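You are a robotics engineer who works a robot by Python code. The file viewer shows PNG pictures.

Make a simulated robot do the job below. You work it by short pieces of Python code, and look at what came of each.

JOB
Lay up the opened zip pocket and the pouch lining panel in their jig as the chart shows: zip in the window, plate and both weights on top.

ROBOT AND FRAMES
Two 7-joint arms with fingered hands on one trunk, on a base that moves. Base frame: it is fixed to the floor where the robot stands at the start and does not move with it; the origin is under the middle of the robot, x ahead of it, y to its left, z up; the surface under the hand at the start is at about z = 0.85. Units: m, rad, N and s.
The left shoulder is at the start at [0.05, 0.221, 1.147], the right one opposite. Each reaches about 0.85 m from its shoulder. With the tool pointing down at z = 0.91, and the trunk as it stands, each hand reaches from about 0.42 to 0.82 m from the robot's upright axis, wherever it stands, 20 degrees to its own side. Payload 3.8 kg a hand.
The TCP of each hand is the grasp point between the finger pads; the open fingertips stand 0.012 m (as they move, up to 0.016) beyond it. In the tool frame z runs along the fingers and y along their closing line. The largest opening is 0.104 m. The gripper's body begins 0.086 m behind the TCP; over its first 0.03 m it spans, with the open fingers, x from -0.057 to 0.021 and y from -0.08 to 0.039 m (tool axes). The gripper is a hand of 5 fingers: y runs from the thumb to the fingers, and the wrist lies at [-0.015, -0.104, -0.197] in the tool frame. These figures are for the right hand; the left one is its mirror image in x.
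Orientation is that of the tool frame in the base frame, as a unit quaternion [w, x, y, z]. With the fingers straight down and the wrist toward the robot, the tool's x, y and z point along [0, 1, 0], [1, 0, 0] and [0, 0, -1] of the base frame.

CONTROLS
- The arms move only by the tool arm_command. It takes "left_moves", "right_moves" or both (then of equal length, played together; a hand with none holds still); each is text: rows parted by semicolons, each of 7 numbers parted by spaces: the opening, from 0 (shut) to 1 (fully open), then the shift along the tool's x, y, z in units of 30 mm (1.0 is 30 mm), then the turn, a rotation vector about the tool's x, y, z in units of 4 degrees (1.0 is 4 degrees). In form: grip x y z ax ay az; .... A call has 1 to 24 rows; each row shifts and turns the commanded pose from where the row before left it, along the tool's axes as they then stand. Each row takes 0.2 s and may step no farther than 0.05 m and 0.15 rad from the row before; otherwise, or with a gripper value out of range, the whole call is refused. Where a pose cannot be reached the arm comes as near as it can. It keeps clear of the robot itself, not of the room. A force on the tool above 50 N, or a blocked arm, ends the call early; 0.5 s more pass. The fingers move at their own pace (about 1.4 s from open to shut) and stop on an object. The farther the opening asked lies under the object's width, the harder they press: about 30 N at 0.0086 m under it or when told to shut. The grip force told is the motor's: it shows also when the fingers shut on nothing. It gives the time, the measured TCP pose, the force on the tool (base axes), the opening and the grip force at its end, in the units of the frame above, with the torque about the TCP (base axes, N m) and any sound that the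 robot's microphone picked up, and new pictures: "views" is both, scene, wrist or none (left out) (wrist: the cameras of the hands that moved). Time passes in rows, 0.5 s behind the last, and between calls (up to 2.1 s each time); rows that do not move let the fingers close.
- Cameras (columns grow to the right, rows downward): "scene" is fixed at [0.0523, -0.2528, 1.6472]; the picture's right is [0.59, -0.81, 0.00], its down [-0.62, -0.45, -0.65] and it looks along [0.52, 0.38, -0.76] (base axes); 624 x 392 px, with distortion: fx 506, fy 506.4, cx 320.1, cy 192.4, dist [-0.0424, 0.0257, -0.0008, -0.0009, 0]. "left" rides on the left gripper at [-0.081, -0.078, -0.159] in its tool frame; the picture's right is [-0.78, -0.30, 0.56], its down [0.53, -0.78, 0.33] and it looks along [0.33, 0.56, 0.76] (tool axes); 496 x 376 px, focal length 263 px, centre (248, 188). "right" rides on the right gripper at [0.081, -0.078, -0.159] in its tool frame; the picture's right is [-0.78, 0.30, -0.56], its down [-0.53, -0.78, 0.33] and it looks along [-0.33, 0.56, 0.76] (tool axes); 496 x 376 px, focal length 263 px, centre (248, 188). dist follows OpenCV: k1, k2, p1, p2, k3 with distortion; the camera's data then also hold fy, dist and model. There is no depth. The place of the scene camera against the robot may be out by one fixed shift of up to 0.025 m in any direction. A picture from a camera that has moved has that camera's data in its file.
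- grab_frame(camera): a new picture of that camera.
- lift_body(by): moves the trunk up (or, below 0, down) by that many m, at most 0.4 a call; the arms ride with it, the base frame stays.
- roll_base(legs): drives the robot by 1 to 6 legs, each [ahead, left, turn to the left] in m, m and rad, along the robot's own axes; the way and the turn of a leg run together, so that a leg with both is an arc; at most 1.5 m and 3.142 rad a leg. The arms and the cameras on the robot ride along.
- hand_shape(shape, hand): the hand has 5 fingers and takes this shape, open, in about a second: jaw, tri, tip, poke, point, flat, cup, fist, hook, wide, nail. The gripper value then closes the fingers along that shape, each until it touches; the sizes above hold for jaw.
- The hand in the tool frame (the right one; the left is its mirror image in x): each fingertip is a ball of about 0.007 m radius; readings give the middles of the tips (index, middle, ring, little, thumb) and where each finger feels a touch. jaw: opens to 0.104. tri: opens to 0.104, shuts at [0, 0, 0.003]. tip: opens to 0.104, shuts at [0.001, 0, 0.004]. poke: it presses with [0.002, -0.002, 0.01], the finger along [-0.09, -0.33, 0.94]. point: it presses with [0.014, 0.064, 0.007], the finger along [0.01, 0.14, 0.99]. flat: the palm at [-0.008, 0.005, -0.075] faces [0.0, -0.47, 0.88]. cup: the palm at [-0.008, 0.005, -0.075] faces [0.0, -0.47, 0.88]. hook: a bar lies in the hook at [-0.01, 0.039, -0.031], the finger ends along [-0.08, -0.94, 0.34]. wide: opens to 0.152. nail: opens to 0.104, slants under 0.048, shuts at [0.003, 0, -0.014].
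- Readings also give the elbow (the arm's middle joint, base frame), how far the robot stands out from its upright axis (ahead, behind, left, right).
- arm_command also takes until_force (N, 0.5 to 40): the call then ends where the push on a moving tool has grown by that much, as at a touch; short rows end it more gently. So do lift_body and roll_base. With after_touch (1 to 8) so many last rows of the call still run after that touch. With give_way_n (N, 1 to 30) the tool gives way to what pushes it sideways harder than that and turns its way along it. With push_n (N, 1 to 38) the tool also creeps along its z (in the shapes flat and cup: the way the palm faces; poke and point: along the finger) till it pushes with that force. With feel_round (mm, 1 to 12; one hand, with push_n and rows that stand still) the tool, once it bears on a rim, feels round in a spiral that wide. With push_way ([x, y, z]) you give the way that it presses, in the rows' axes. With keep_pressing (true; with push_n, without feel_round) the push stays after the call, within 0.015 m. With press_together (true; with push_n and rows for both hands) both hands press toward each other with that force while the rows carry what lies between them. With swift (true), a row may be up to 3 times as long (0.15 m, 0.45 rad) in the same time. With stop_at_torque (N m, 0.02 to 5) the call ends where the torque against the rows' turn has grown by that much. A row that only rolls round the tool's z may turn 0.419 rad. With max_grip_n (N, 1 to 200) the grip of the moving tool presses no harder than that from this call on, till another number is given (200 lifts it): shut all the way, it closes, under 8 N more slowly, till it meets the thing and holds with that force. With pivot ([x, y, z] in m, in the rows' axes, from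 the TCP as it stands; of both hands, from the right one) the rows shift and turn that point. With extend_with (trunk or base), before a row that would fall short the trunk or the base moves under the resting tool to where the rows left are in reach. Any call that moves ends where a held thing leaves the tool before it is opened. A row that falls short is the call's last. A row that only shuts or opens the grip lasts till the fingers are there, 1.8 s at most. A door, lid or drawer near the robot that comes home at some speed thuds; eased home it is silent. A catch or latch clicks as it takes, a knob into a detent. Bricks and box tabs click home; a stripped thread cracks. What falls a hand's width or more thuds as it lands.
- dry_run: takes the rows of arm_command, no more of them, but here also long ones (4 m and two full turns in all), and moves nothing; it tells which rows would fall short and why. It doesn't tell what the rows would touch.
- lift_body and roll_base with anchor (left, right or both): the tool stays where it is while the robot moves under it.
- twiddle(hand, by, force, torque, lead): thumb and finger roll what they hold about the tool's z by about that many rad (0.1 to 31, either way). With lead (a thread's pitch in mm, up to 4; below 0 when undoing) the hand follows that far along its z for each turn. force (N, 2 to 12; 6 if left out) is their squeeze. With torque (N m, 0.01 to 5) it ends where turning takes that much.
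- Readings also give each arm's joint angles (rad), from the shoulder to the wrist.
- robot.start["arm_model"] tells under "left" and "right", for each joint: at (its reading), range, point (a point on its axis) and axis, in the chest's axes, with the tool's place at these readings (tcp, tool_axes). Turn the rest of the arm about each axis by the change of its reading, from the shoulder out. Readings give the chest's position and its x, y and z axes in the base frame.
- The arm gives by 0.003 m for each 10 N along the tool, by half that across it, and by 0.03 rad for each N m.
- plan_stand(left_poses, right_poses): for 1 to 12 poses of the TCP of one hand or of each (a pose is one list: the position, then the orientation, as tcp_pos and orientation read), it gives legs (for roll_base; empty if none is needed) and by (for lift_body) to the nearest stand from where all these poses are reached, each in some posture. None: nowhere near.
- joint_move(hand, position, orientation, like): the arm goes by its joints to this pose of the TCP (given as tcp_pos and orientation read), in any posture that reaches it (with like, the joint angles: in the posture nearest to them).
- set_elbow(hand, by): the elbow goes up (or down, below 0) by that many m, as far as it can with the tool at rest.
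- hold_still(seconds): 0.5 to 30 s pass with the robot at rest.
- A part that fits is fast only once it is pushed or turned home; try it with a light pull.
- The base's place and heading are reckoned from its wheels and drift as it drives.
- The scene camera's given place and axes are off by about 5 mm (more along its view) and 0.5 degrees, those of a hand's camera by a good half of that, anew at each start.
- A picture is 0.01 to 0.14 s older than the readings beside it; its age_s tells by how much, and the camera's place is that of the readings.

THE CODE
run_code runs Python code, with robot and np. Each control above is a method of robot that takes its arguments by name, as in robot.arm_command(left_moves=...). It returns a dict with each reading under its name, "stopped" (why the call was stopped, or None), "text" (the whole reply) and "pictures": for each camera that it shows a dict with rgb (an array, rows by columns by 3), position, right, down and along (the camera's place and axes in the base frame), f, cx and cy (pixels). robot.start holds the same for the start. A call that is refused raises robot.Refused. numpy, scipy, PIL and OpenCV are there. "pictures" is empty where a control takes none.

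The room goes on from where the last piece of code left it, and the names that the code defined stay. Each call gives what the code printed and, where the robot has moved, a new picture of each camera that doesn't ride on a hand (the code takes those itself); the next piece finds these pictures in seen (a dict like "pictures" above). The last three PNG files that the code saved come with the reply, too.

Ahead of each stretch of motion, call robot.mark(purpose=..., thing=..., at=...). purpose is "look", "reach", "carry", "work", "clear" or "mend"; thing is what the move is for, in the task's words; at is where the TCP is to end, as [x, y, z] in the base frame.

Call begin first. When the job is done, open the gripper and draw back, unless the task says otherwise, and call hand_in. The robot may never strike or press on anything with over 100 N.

Request:
begin()

```text
The code runs in /workdir/runs/start0.
clock: 0.0
left_tcp_pos: [0.4189, 0.357, 1.1413]
left_orientation: [-0.001, 0.707, 0.708, 0.0]
left_force: [0.7, 0.5, -0.1]
left_ft_torque: [0.0, -0.04, 0.01]
left_gripper_width: 0.1041
left_grasp_force: 0.1
left_shape: jaw
left_fingertips: [[-0.0055, 0.0584, 0.0031], [0.0106, 0.0585, 0.0045], [0.0281, 0.0597, -0.0007], [0.043, 0.0578, -0.0187], [-0.0001, -0.0588, 0.002]]
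left_joint angles: [0.836, 1.267, 0.075, 2.105, 1.368, -1.831, 0.504]
left_elbow: [0.1277, 0.4987, 1.1014]
right_tcp_pos: [0.5017, -0.0685, 1.1732]
right_orientation: [0.0, 0.707, 0.708, 0.001]
right_force: [0.0, -0.5, 0.1]
right_ft_torque: [0.0, 0.0, -0.02]
right_gripper_width: 0.1036
right_grasp_force: 0.0
right_shape: jaw
right_fingertips: [[0.006, 0.0575, 0.0037], [-0.0111, 0.059, 0.0036], [-0.0285, 0.0585, -0.0005], [-0.0426, 0.0567, -0.0193], [-0.0006, -0.059, 0.002]]
right_joint angles: [1.864, 0.545, -1.075, 1.785, -1.948, 1.861, -2.061]
right_elbow: [0.3064, -0.349, 1.199]
trunk travel left (down, up): [-0.225, 0.231]
robot x, y, heading: [-0.0029, -0.0017, -0.001]
stands out: [0.578, 0.324, 0.575, 0.425]
chest position: [0.0116, 0.0008, 1.1529]
chest axes: [[0.99, 0.0, -0.1411], [0.0, 1.0, -0.0001], [0.1411, 0.0001, 0.99]]
at 0 s; pictures: scene
```

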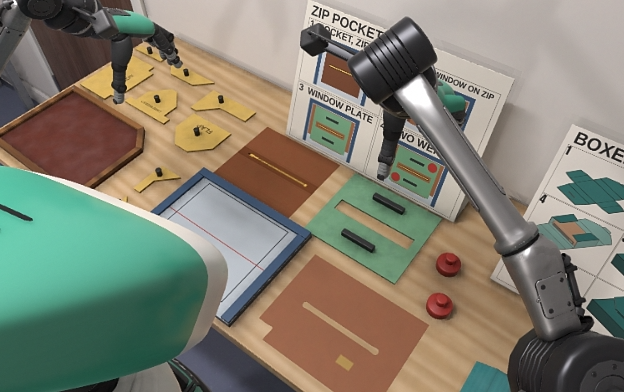

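```python
from PIL import Image
import cv2
print(robot.start.keys())
def sv(name, rgb, s=2):
    im=Image.fromarray(np.asarray(rgb).astype(np.uint8)); im=im.resize((int(im.width*s),int(im.height*s)),Image.LANCZOS); im.save(name)
P={}
for c in ['scene','left','right']:
    r=robot.grab_frame(camera=c)
    p=r['pictures'][c]; P[c]=p
    print(c,{k:v for k,v in p.items() if k!='rgb'})
    sv(f'{c}0.png',p['rgb'],2.5)
print(robot.start['arm_model'])
print(r['text'])
```

```text
dict_keys(['stopped', 'text', 'clock', 'left_tcp_pos', 'left_orientation', 'left_force', 'left_ft_torque', 'left_gripper_width', 'left_grasp_force', 'left_shape', 'left_fingertips', 'left_joint angles', 'left_elbow', 'right_tcp_pos', 'right_orientation', 'right_force', 'right_ft_torque', 'right_gripper_width', 'right_grasp_force', 'right_shape', 'right_fingertips', 'right_joint angles', 'right_elbow', 'trunk travel left (down, up)', 'robot x, y, heading', 'stands out', 'chest position', 'chest axes', 'pictures', 'arm_model'])
scene {'position': array([ 0.0523, -0.2528,  1.6472]), 'right': array([ 0.5869, -0.8097,  0.    ]), 'down': array([-0.6182, -0.4481, -0.6457]), 'along': array([ 0.5228,  0.379 , -0.7636]), 'f': 506.0, 'cx': 320.1, 'cy': 192.4, 'fy': 506.4, 'dist': array([-0.0424,  0.0257, -0.0008, -0.0009,  0.    ]), 'model': 'radial', 'age_s': 0.088}
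left {'position': array([0.3414, 0.2741, 1.3014]), 'right': array([-0.296 , -0.7758, -0.5573]), 'down': array([-0.7764,  0.5352, -0.3327]), 'along': array([ 0.5564,  0.3342, -0.7608]), 'f': 263.3, 'cx': 248.0, 'cy': 188.0, 'age_s': 0.1}
right {'position': array([0.4237, 0.0127, 1.3324]), 'right': array([ 0.2954, -0.7769,  0.556 ]), 'down': array([-0.7773, -0.5338, -0.333 ]), 'along': array([ 0.5554, -0.3339, -0.7616]), 'f': 263.3, 'cx': 248.0, 'cy': 188.0, 'age_s': 0.092}
{'left': {'at': [0.83654, 1.26711, 0.07557, 2.10539, 1.36747, -1.83033, 0.50405], 'range': [[-1.15192, 2.96706], [-0.40143, 2.56563], [-2.56563, 2.56563], [0.03491, 2.51327], [-2.86234, 2.86234], [-2.00713, 2.00713], [-3.00197, 3.00197]], 'point': [[0.0397, 0.152, 0.0002], [0.0397, 0.221, 0.0002], [0.0591, 0.3046, -0.0173], [0.1227, 0.5003, -0.0349], [0.1812, 0.476, 0.0538], [0.2739, 0.3719, 0.2279], [0.3129, 0.3719, 0.1891]], 'axis': [[0.0, -1.0, -0.0001], [0.6698, -0.0001, 0.7425], [-0.2221, -0.9542, 0.2003], [0.7571, -0.2982, -0.5813], [-0.4155, 0.4668, -0.7807], [-0.3409, -0.8756, -0.3421], [-0.7084, 0.0, 0.7058]], 'slides': [False, False, False, False, False, False, False], 'tcp': [0.4051, 0.3569, 0.0474], 'tool_axes': [[0.0, 1.0, 0.0], [0.99, -0.0001, 0.141], [0.141, 0.0, -0.99]]}, 'right': {'at': [1.86384, 0.54472, -1.0746, 1.78582, -1.94779, 1.85982, -2.06158], 'range': [[-1.15192, 2.96706], [-0.40143, 2.56563], [-2.56563, 2.56563], [0.03491, 2.51327], [-2.86234, 2.86234], [-2.00713, 2.00713], [-3.00197, 3.00197]], 'point': [[0.0397, -0.1522, 0.0002], [0.0397, -0.2212, 0.0002], [0.1114, -0.2666, 0.0219], [0.2876, -0.3503, 0.0898], [0.3254, -0.2718, 0.1553], [0.3515, -0.0833, 0.2716], [0.3905, -0.0833, 0.2328]], 'axis': [[0.0, -1.0, -0.0001], [0.2891, 0.0001, -0.9573], [0.8188, -0.5182, 0.2472],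 [-0.4904, -0.4073, 0.7705], [0.117, 0.8453, 0.5213], [-0.6224, 0.4715, -0.6248], [0.7085, 0.0001, -0.7057]], 'slides': [False, False, False, False, False, False, False], 'tcp': [0.4828, -0.0682, 0.0911], 'tool_axes': [[0.0, 1.0, 0.0001], [0.99, 0.0, 0.1411], [0.1411, 0.0001, -0.99]]}}
taken
at 0 s; pictures: scene0.png, left0.png, right0.png
```

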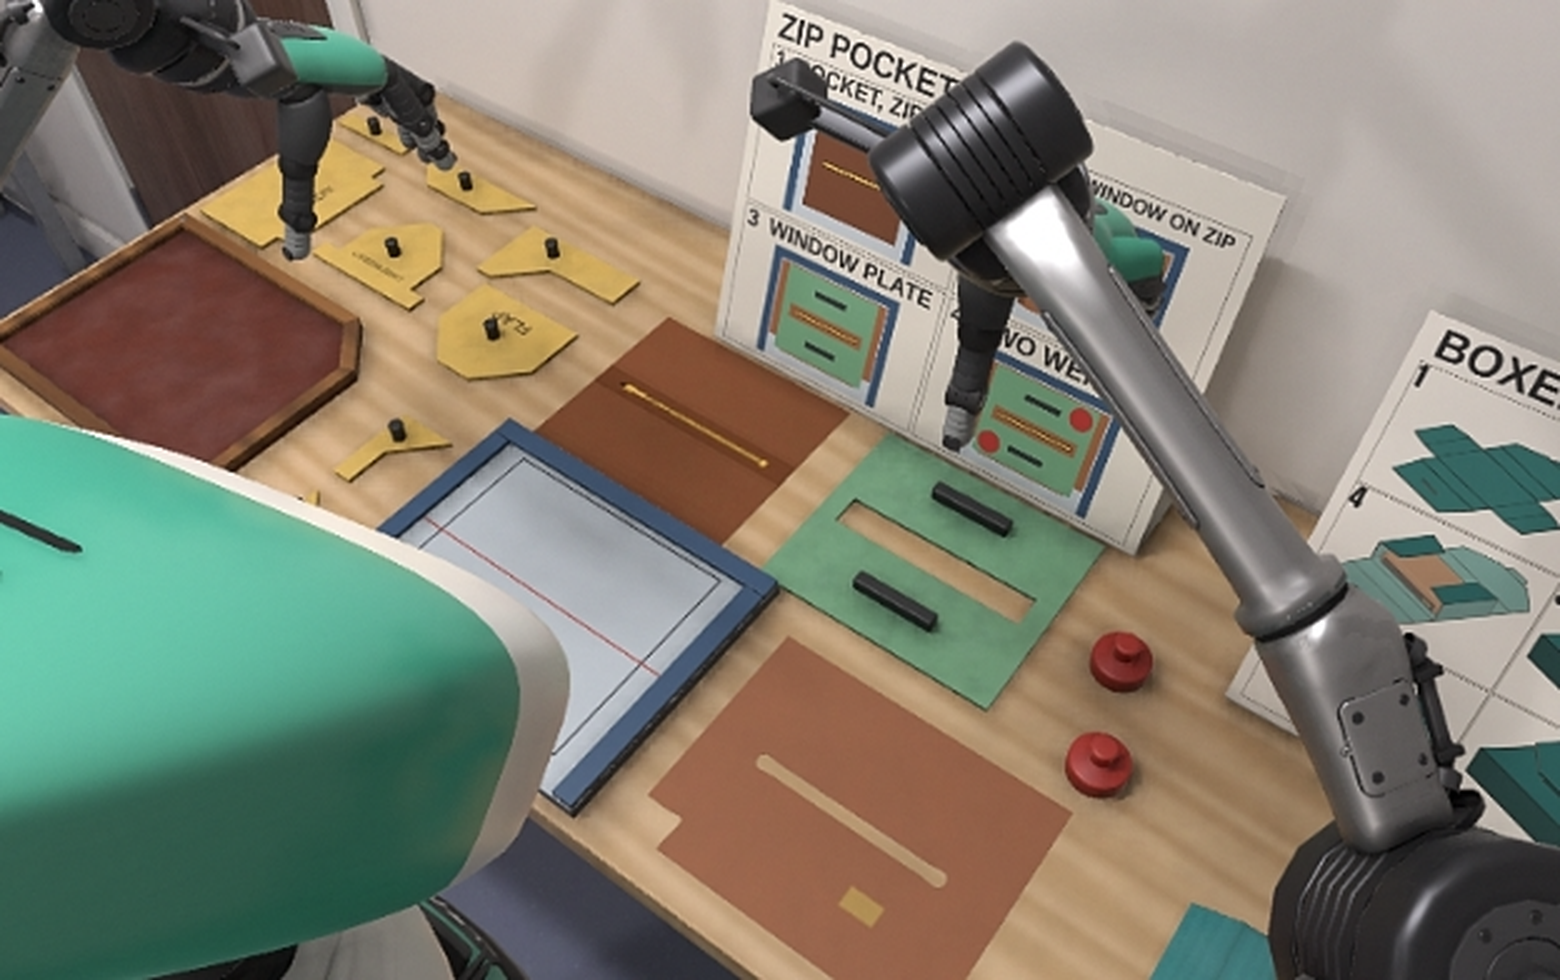

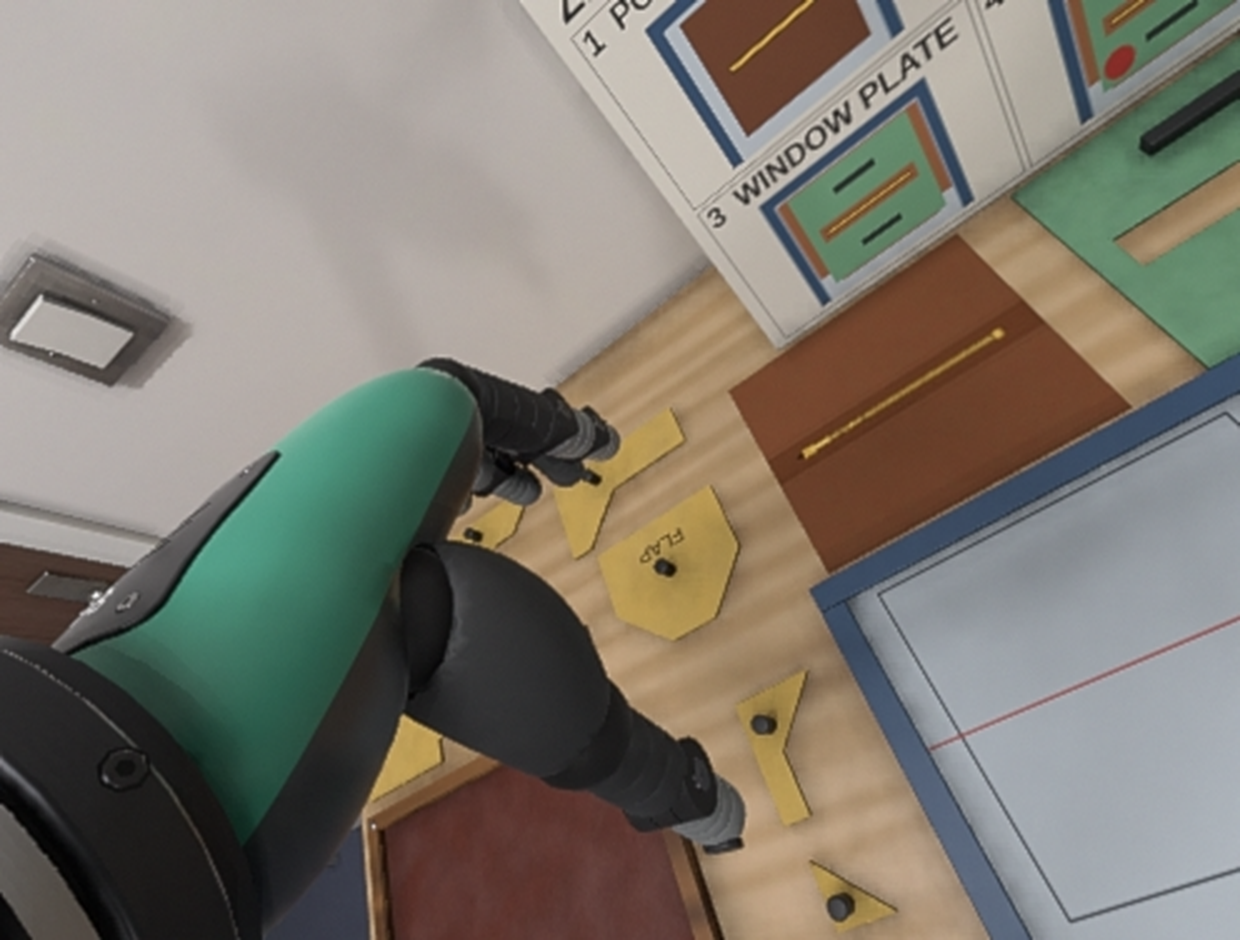

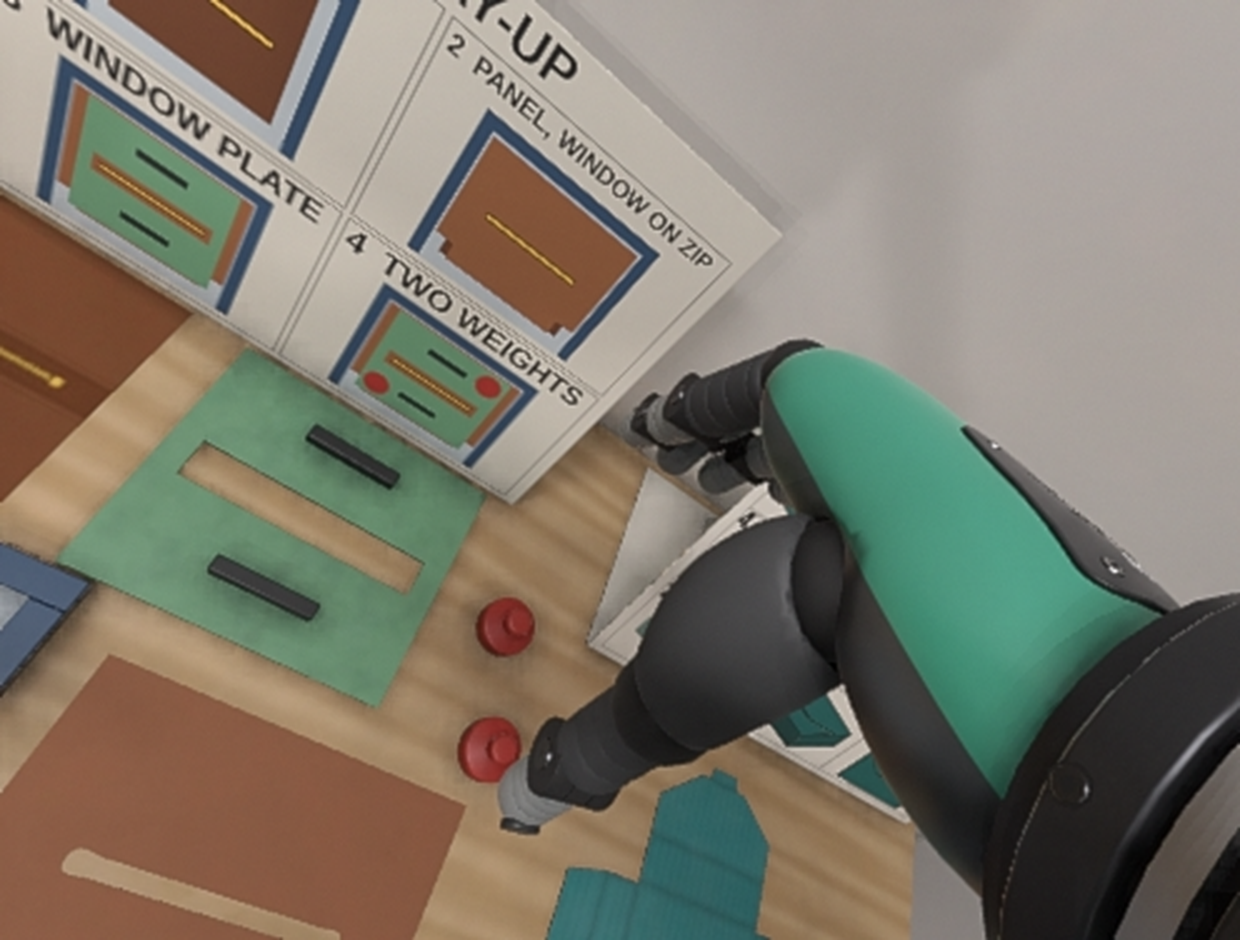

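```python
def proj(p,X):
    X=np.asarray(X,float); d=X-p['position']
    x=d@p['right']; y=d@p['down']; z=d@p['along']
    x=x/z; y=y/z
    if 'dist' in p and p['dist'] is not None:
        k1,k2,p1,p2,k3=p['dist']; r2=x*x+y*y; rad=1+k1*r2+k2*r2*r2+k3*r2**3
        x,y=x*rad+2*p1*x*y+p2*(r2+2*x*x), y*rad+p1*(r2+2*y*y)+2*p2*x*y
    return np.stack([p['cx']+p['f']*x,p['cy']+p.get('fy',p['f'])*y],-1),z
def ray(p,u,v):
    x=(u-p['cx'])/p['f']; y=(v-p['cy'])/p.get('fy',p['f'])
    if 'dist' in p and p['dist'] is not None:
        q=cv2.undistortPoints(np.array([[[x,y]]],float),np.eye(3),np.array(p['dist'],float))[0,0]; x,y=q
    d=p['along']+x*p['right']+y*p['down']; return d/np.linalg.norm(d)
def bp(p,u,v,z=0.85):
    d=ray(p,u,v); t=(z-p['position'][2])/d[2]; return p['position']+t*d
def top(p,xr=(0.25,0.95),yr=(-0.35,0.55),z=0.85,res=0.0007,grid=0.05,name=None):
    xs=np.arange(xr[1],xr[0],-res); ys=np.arange(yr[1],yr[0],-res)
    Y,X=np.meshgrid(ys,xs); W=np.stack([X,Y,np.full_like(X,z)],-1)
    uv,zz=proj(p,W); uv[zz<0.02]=-10
    im=cv2.remap(np.ascontiguousarray(p['rgb']).astype(np.uint8),uv[...,0].astype(np.float32),uv[...,1].astype(np.float32),cv2.INTER_CUBIC)
    if grid:
        im=im.copy()
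        for x in np.arange(np.ceil(xr[0]/grid)*grid,xr[1],grid):
            r=int(round((xr[1]-x)/res))
            for y in np.arange(np.ceil(yr[0]/grid)*grid,yr[1],grid):
                c=int(round((yr[1]-y)/res)); cv2.drawMarker(im,(c,r),(0,255,255),cv2.MARKER_CROSS,7,1)
            cv2.putText(im,f'{x:.2f}',(0,r),cv2.FONT_HERSHEY_SIMPLEX,0.4,(255,255,0),1)
        for y in np.arange(np.ceil(yr[0]/grid)*grid,yr[1],grid):
            c=int(round((yr[1]-y)/res)); cv2.putText(im,f'{y:.2f}',(c-15,10),cv2.FONT_HERSHEY_SIMPLEX,0.4,(255,255,0),1)
    if name: Image.fromarray(im).save(name)
    return im
for c in P: top(P[c],name=f'top_{c}.png')
```

```text
at 0 s; pictures: top_scene.png, top_left.png, top_right.png
```

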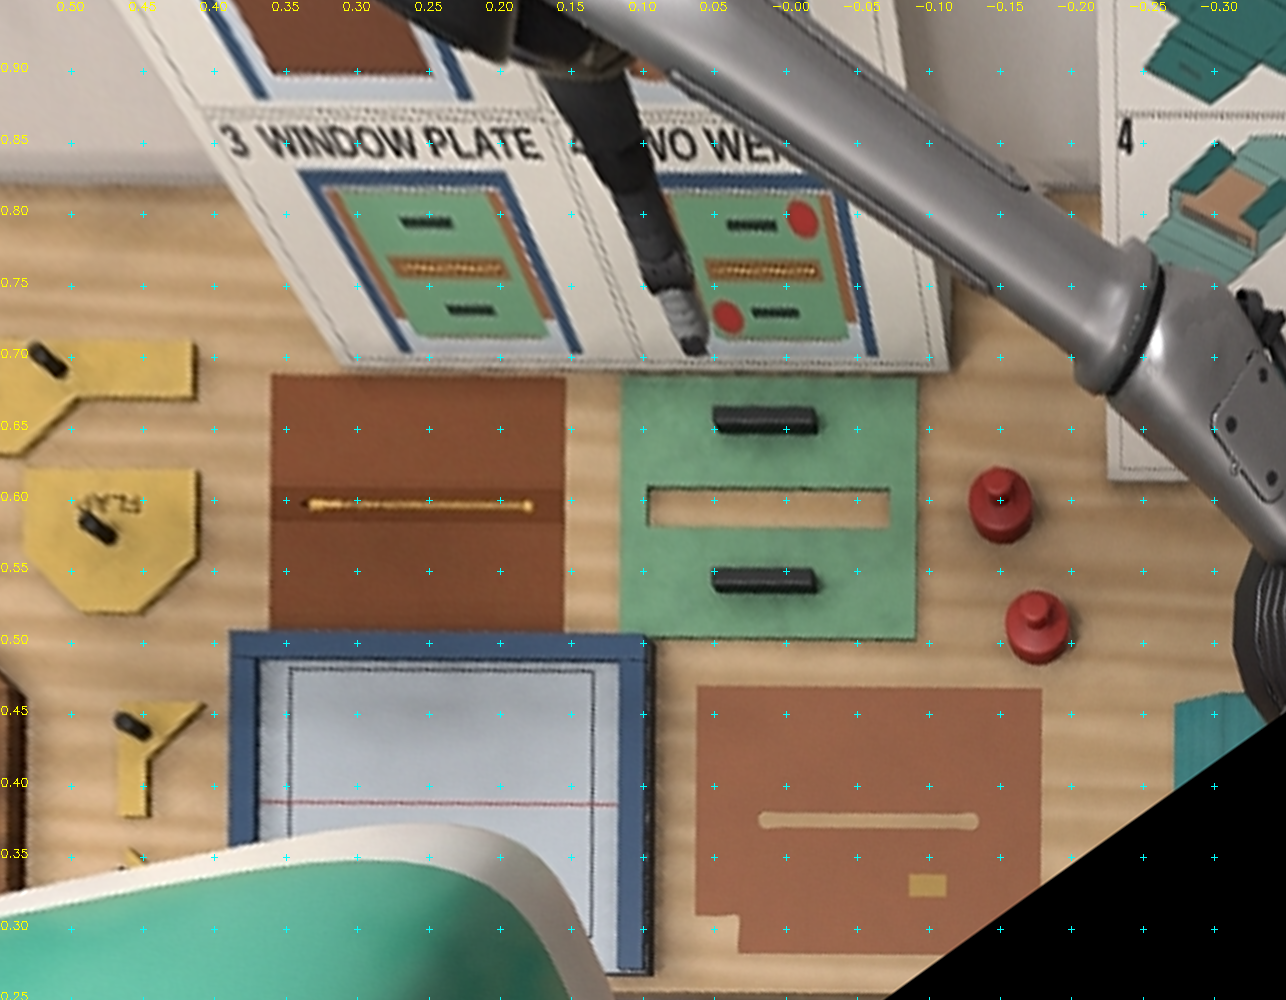

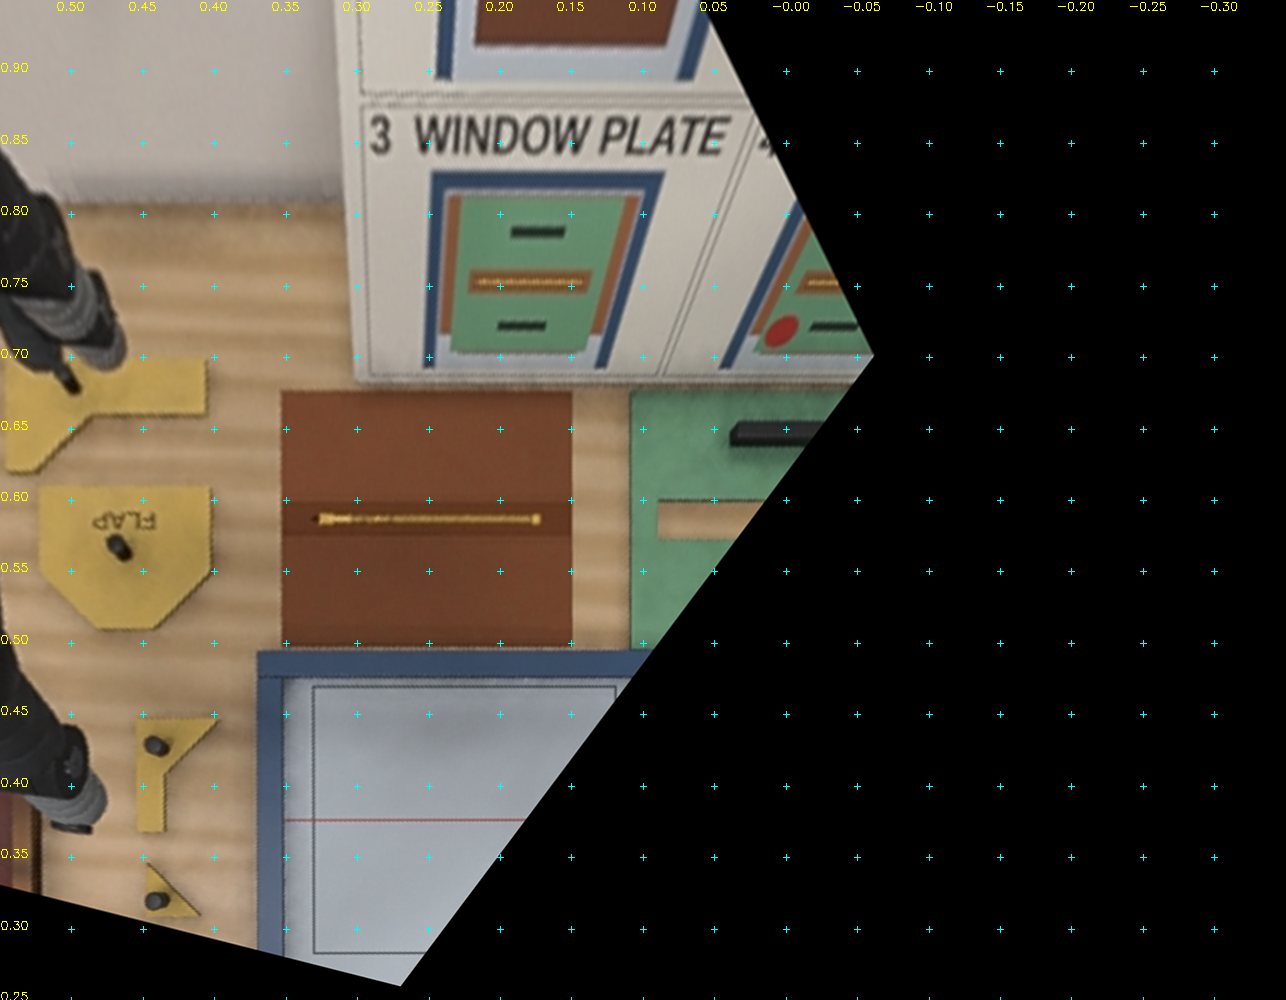

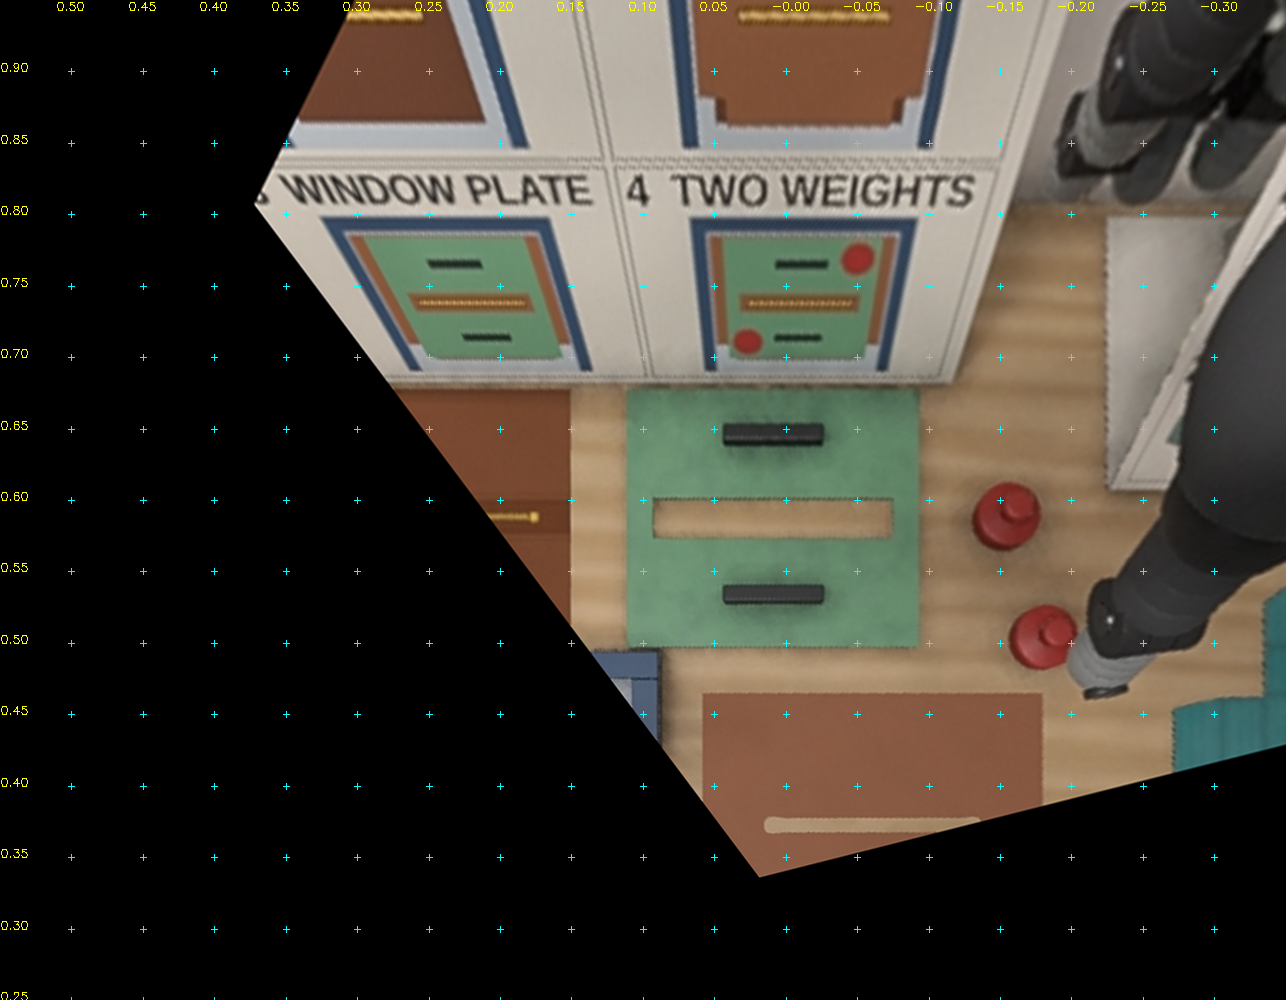

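```python
def plane(p,o,ex,ey,w,h,res):
    a=np.arange(0,w,res); b=np.arange(0,h,res)
    A,B=np.meshgrid(a,b); W=o+A[...,None]*ex+B[...,None]*ey
    uv,zz=proj(p,W); uv[zz<0.02]=-10
    return cv2.remap(np.ascontiguousarray(p['rgb']).astype(np.uint8),uv[...,0].astype(np.float32),uv[...,1].astype(np.float32),cv2.INTER_CUBIC)
def tri(obs):
    A=np.zeros((3,3)); b=np.zeros(3)
    for p,u,v in obs:
        d=ray(p,u,v); M=np.eye(3)-np.outer(d,d); A+=M; b+=M@p['position']
    X=np.linalg.solve(A,b)
    return X,[np.round(proj(p,X)[0]-[u,v],1) for p,u,v in obs]
print(tri([(P['scene'],1285/2.5,197/2.5),(P['right'],782/2.5,236/2.5)]))
print(tri([(P['scene'],1136/2.5,554/2.5),(P['right'],513/2.5,503/2.5)]))
print(tri([(P['scene'],714/2.5,333/2.5),(P['left'],780/2.5,348/2.5)]))
```

```text
(array([ 0.77710529, -0.1167635 ,  1.13897686]), [array([-0.6,  2.5]), array([ 1.5, -2.5])])
(array([ 0.68185686, -0.11668229,  0.85917324]), [array([-1.3,  0.9]), array([ 1.2, -0.7])])
(array([0.67618651, 0.29818235, 0.86544795]), [array([-1.2,  2. ]), array([-1.3, -2.3])])
at 0 s; pictures: none, as the robot has not moved
```

```python
ey_=np.array([0.68-0.777,0,0.857-1.139]); L=np.linalg.norm(ey_); ey_/=L
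o=np.array([0.777,0.31,1.139])-ey_*0.01
for c in P:
    Image.fromarray(plane(P[c],o,np.array([0,-1.,0]),ey_,0.44,0.33,0.0004)).save(f'chart_{c}.png')
```

```text
at 0 s; pictures: chart_scene.png, chart_left.png, chart_right.png
```

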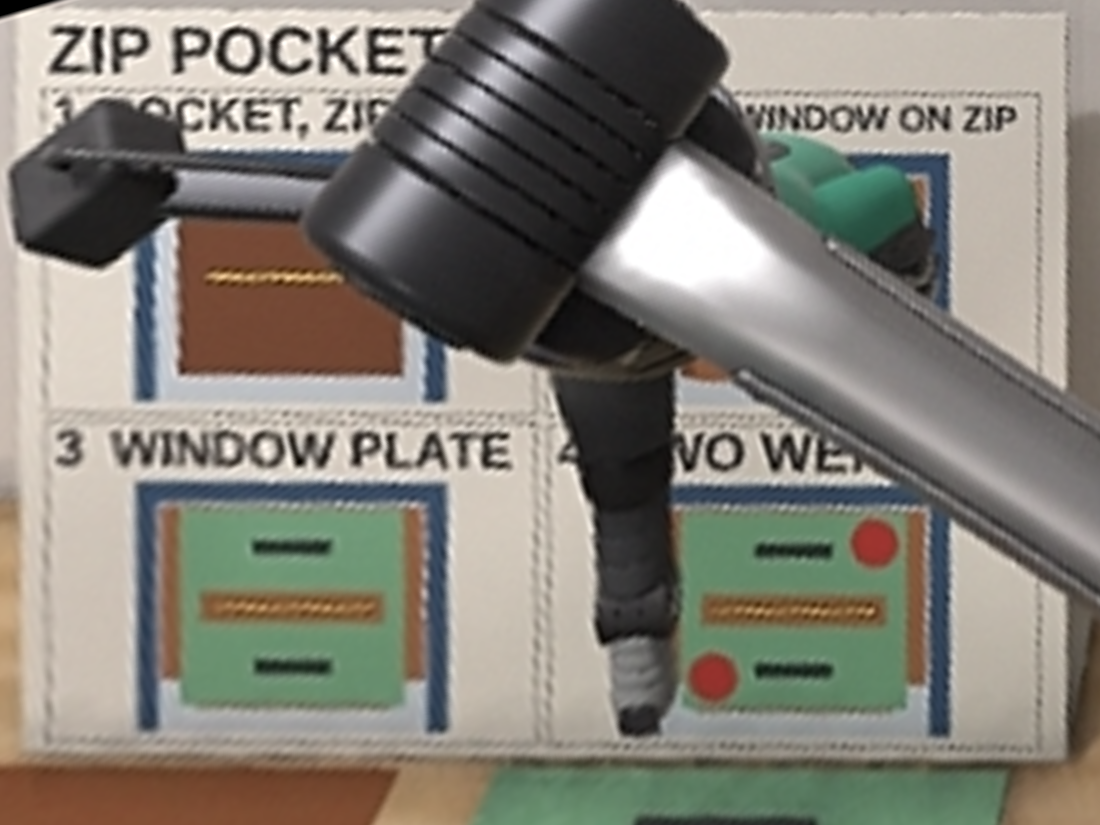

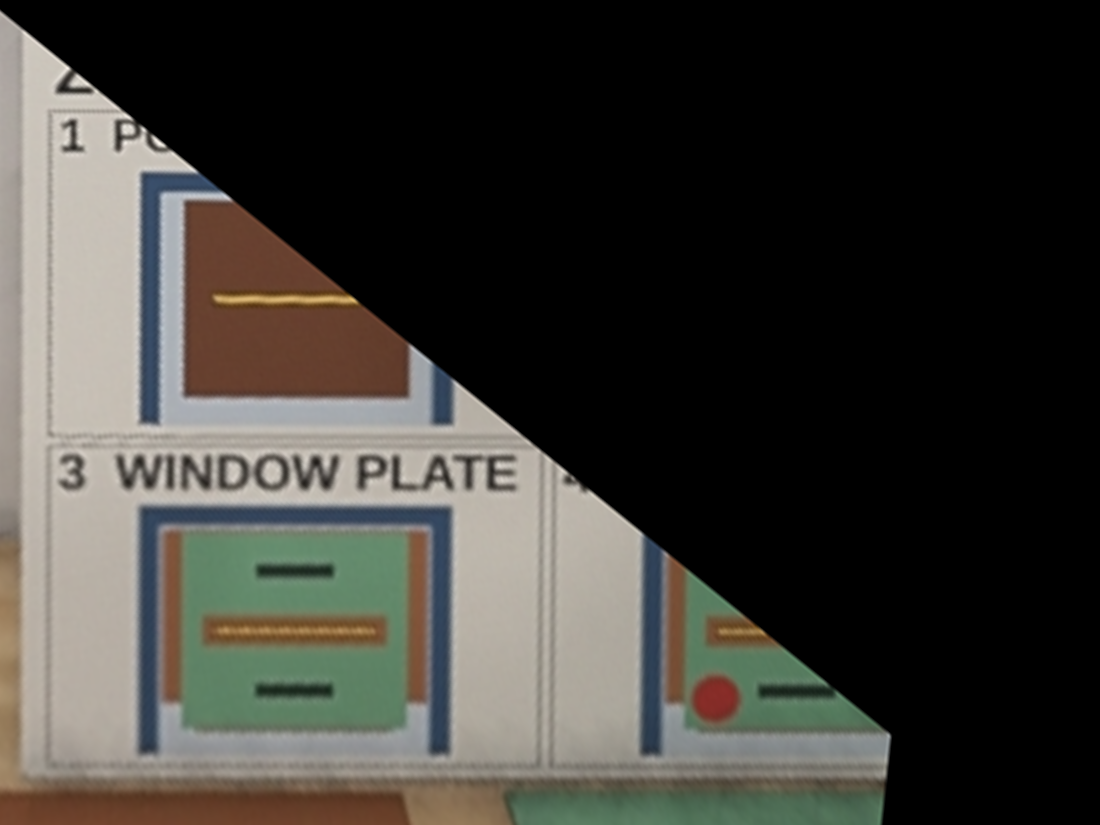

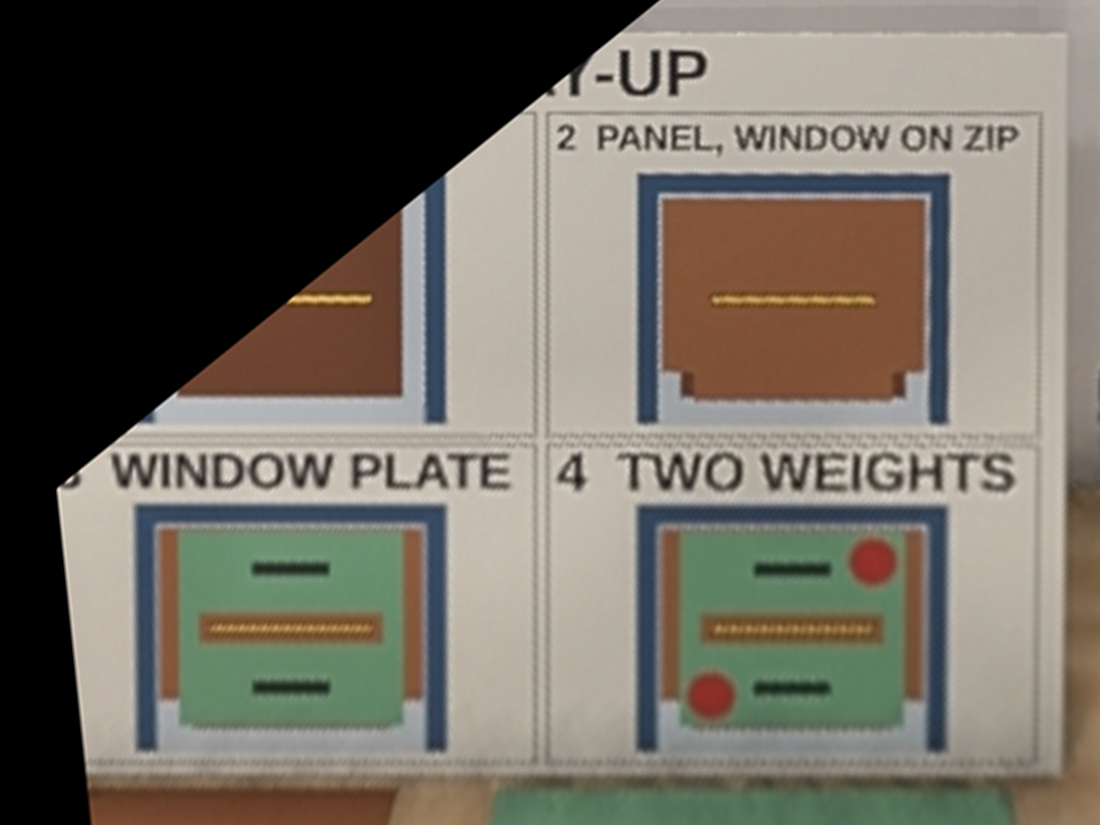

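```python
def avg(c,n=8):
    fr=[robot.grab_frame(camera=c)['pictures'][c] for _ in range(n)]
    p=dict(fr[-1]); p['rgb']=np.clip(np.mean([f['rgb'].astype(float) for f in fr],0)+0.5,0,255).astype(np.uint8)
    p['sd']=np.std([f['rgb'].astype(float) for f in fr],0).mean()
    return p
P0={c:avg(c) for c in P}
print([P0[c]['sd'] for c in P0])
def crop(p,box,s,name):
    im=Image.fromarray(p['rgb']).crop(box); im=im.resize((im.width*s,im.height*s),Image.BICUBIC); im.save(name)
crop(P0['left'],(280,80,470,260),6,'a.png')
crop(P0['scene'],(190,120,460,392),4,'b.png')
crop(P0['right'],(0,120,230,376),5,'c.png')
print(robot.grab_frame(camera='scene')['text'])
```

```text
[np.float64(0.7235802311884304), np.float64(5.754887902522725), np.float64(6.414303769151943)]
taken
at 0 s; pictures: a.png, b.png, c.png
```

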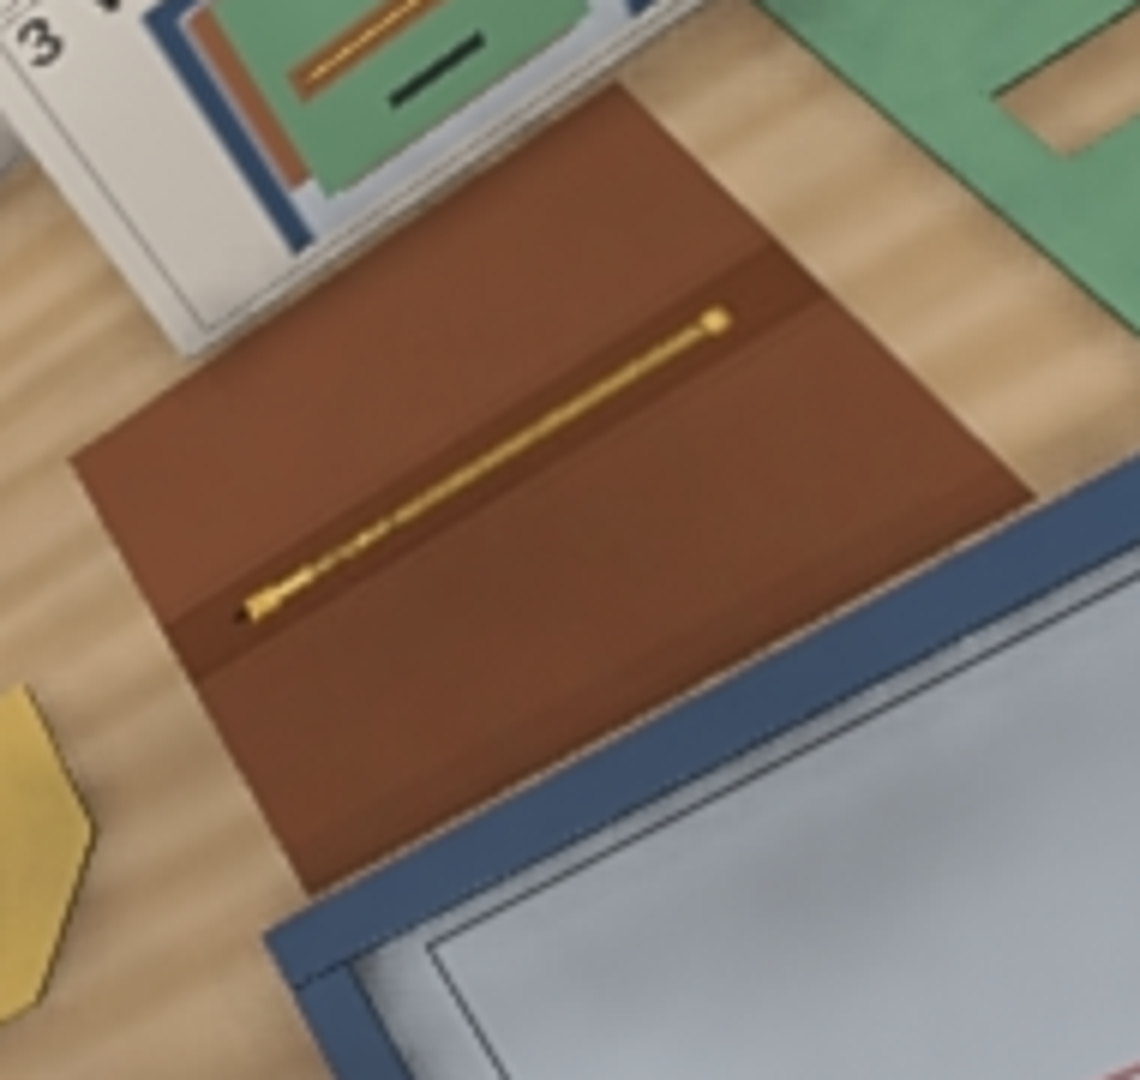

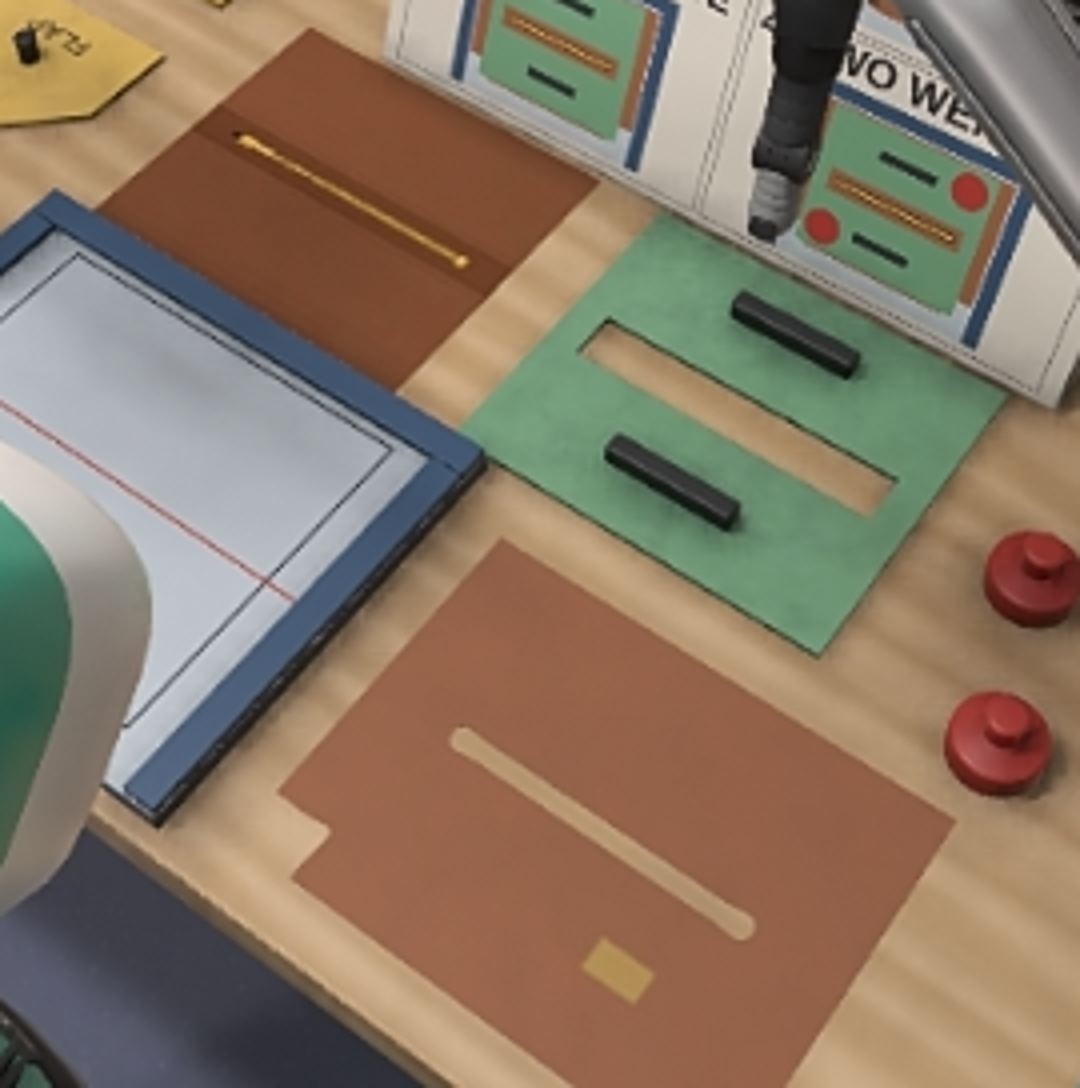

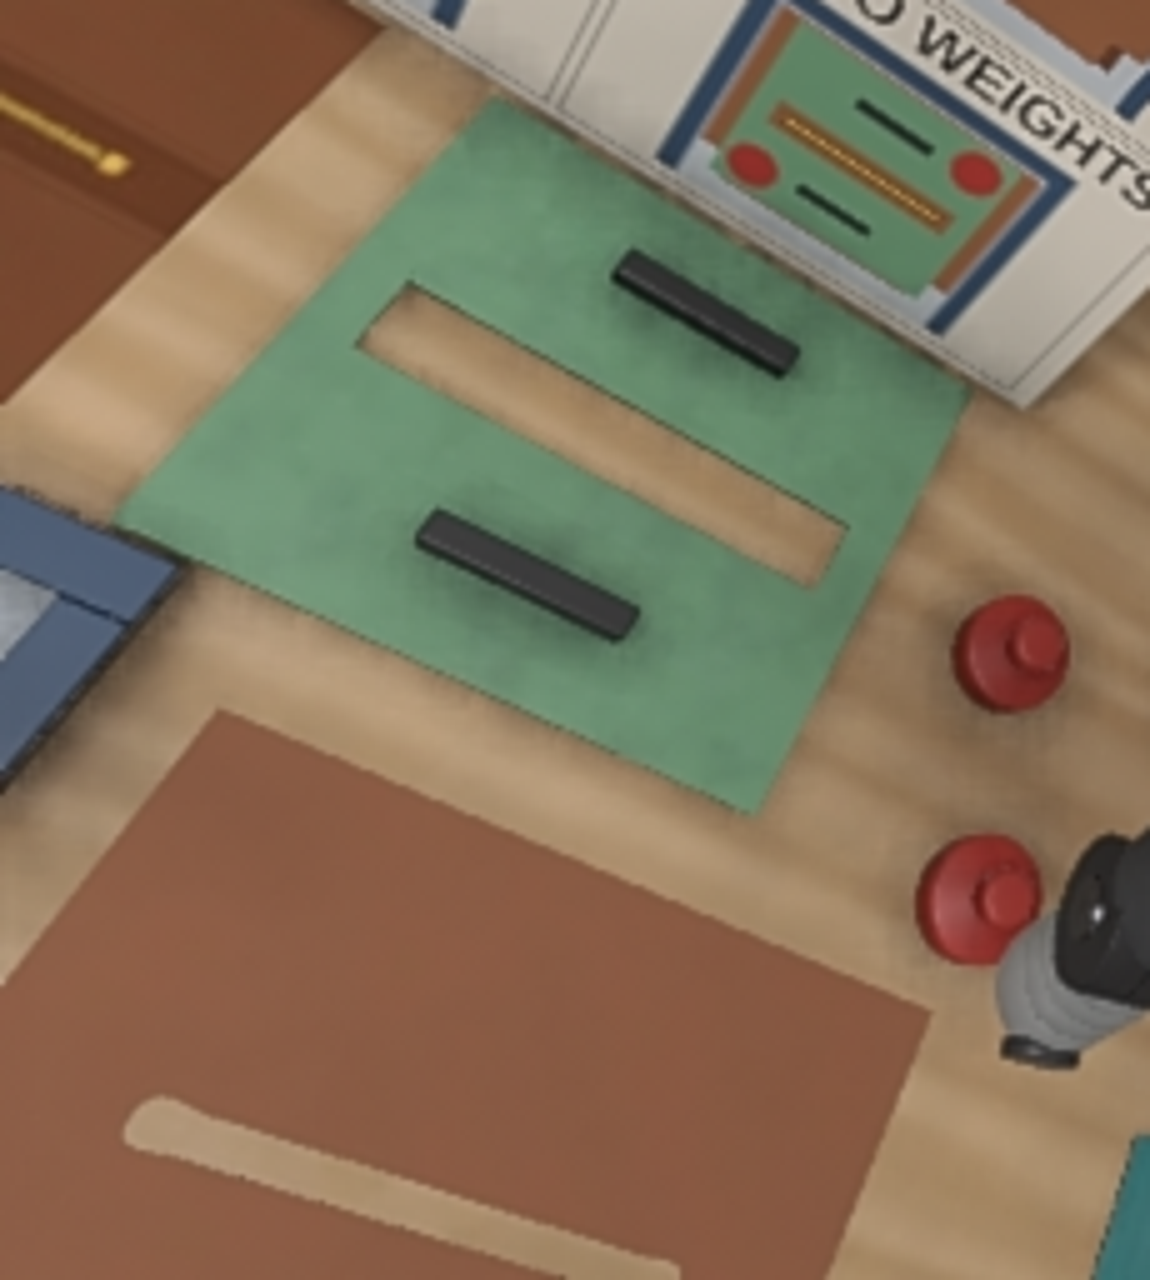

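```python
from scipy.spatial.transform import Rotation as Rot, Slerp
from scipy.optimize import least_squares
def Rq(q): return Rot.from_quat([q[1],q[2],q[3],q[0]]).as_matrix()
def qR(R): q=Rot.from_matrix(R).as_quat(); return [q[3],q[0],q[1],q[2]]
R0=np.array([[0,1,0],[1,0,0],[0,0,-1.]]).T
def Ry(psi,pitch=0,roll=0):
    return Rot.from_euler('z',psi,degrees=True).as_matrix()@R0@Rot.from_euler('xy',[pitch,roll],degrees=True).as_matrix()
AM=robot.start['arm_model']
def fk(h,q):
    m=AM[h]; T=np.eye(4); pts=[]
    for i in range(7):
        a=np.array(m['axis'][i]); a/=np.linalg.norm(a); p=np.array(m['point'][i])
        pts.append(T[:3,:3]@p+T[:3,3])
        R=Rot.from_rotvec(a*(q[i]-m['at'][i])).as_matrix(); A=np.eye(4); A[:3,:3]=R; A[:3,3]=p-R@p; T=T@A
    return T[:3,:3]@np.array(m['tcp'])+T[:3,3], T[:3,:3]@np.array(m['tool_axes']).T, pts
S=robot.start
Cp=np.array(S['chest position']); CR=np.array(S['chest axes']).T
for h in ['left','right']:
    p,R,pts=fk(h,S[h+'_joint angles']); print(Cp+CR@p, np.round(CR@R,2), Cp+CR@pts[3])
    p,R,pts=fk(h,S[h+'_joint angles']); print(Cp+CR.T@p)
def pose(p,psi): return list(p)+qR(Ry(psi))
Lp=[pose((0.53,0.325,0.865),-40),pose((0.31,0.30,0.865),-40),pose((0.31,0.0,0.865),-40),pose((0.45,0.0,1.06),-40),pose((0.45,0.29,1.06),-40)]
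Rp=[pose((0.53,0.18,0.865),40),pose((0.31,0.155,0.865),40),pose((0.31,-0.12,0.865),40),pose((0.45,-0.12,1.06),40),pose((0.45,0.16,1.06),40),pose((0.587,0.01,0.865),0),pose((0.375,0.227,0.87),0),pose((0.587,-0.152,0.88),0),pose((0.315,0.30,0.89),30)]
r=robot.plan_stand(left_poses=Lp,right_poses=Rp); print(r)
```

```text
[0.41923404 0.35769797 1.1421511 ] [[ 0.  1. -0.]
 [ 1. -0. -0.]
 [-0. -0. -1.]] [0.12815441 0.5010821  1.10090918]
[0.40599585 0.35768859 1.25653199]
[ 0.50260431 -0.06788274  1.17488134] [[ 0.  1. -0.]
 [ 1. -0. -0.]
 [-0. -0. -1.]] [ 0.30895489 -0.3495599   1.20128265]
[ 0.47691435 -0.06790095  1.31116716]
{'stopped': None, 'text': 'legs: [[0.0, 0.15, 0.0]]\nby: 0.1', 'legs': [[0.0, 0.15, 0.0]], 'by': 0.1, 'pictures': {}}
at 0 s; pictures: scene
```

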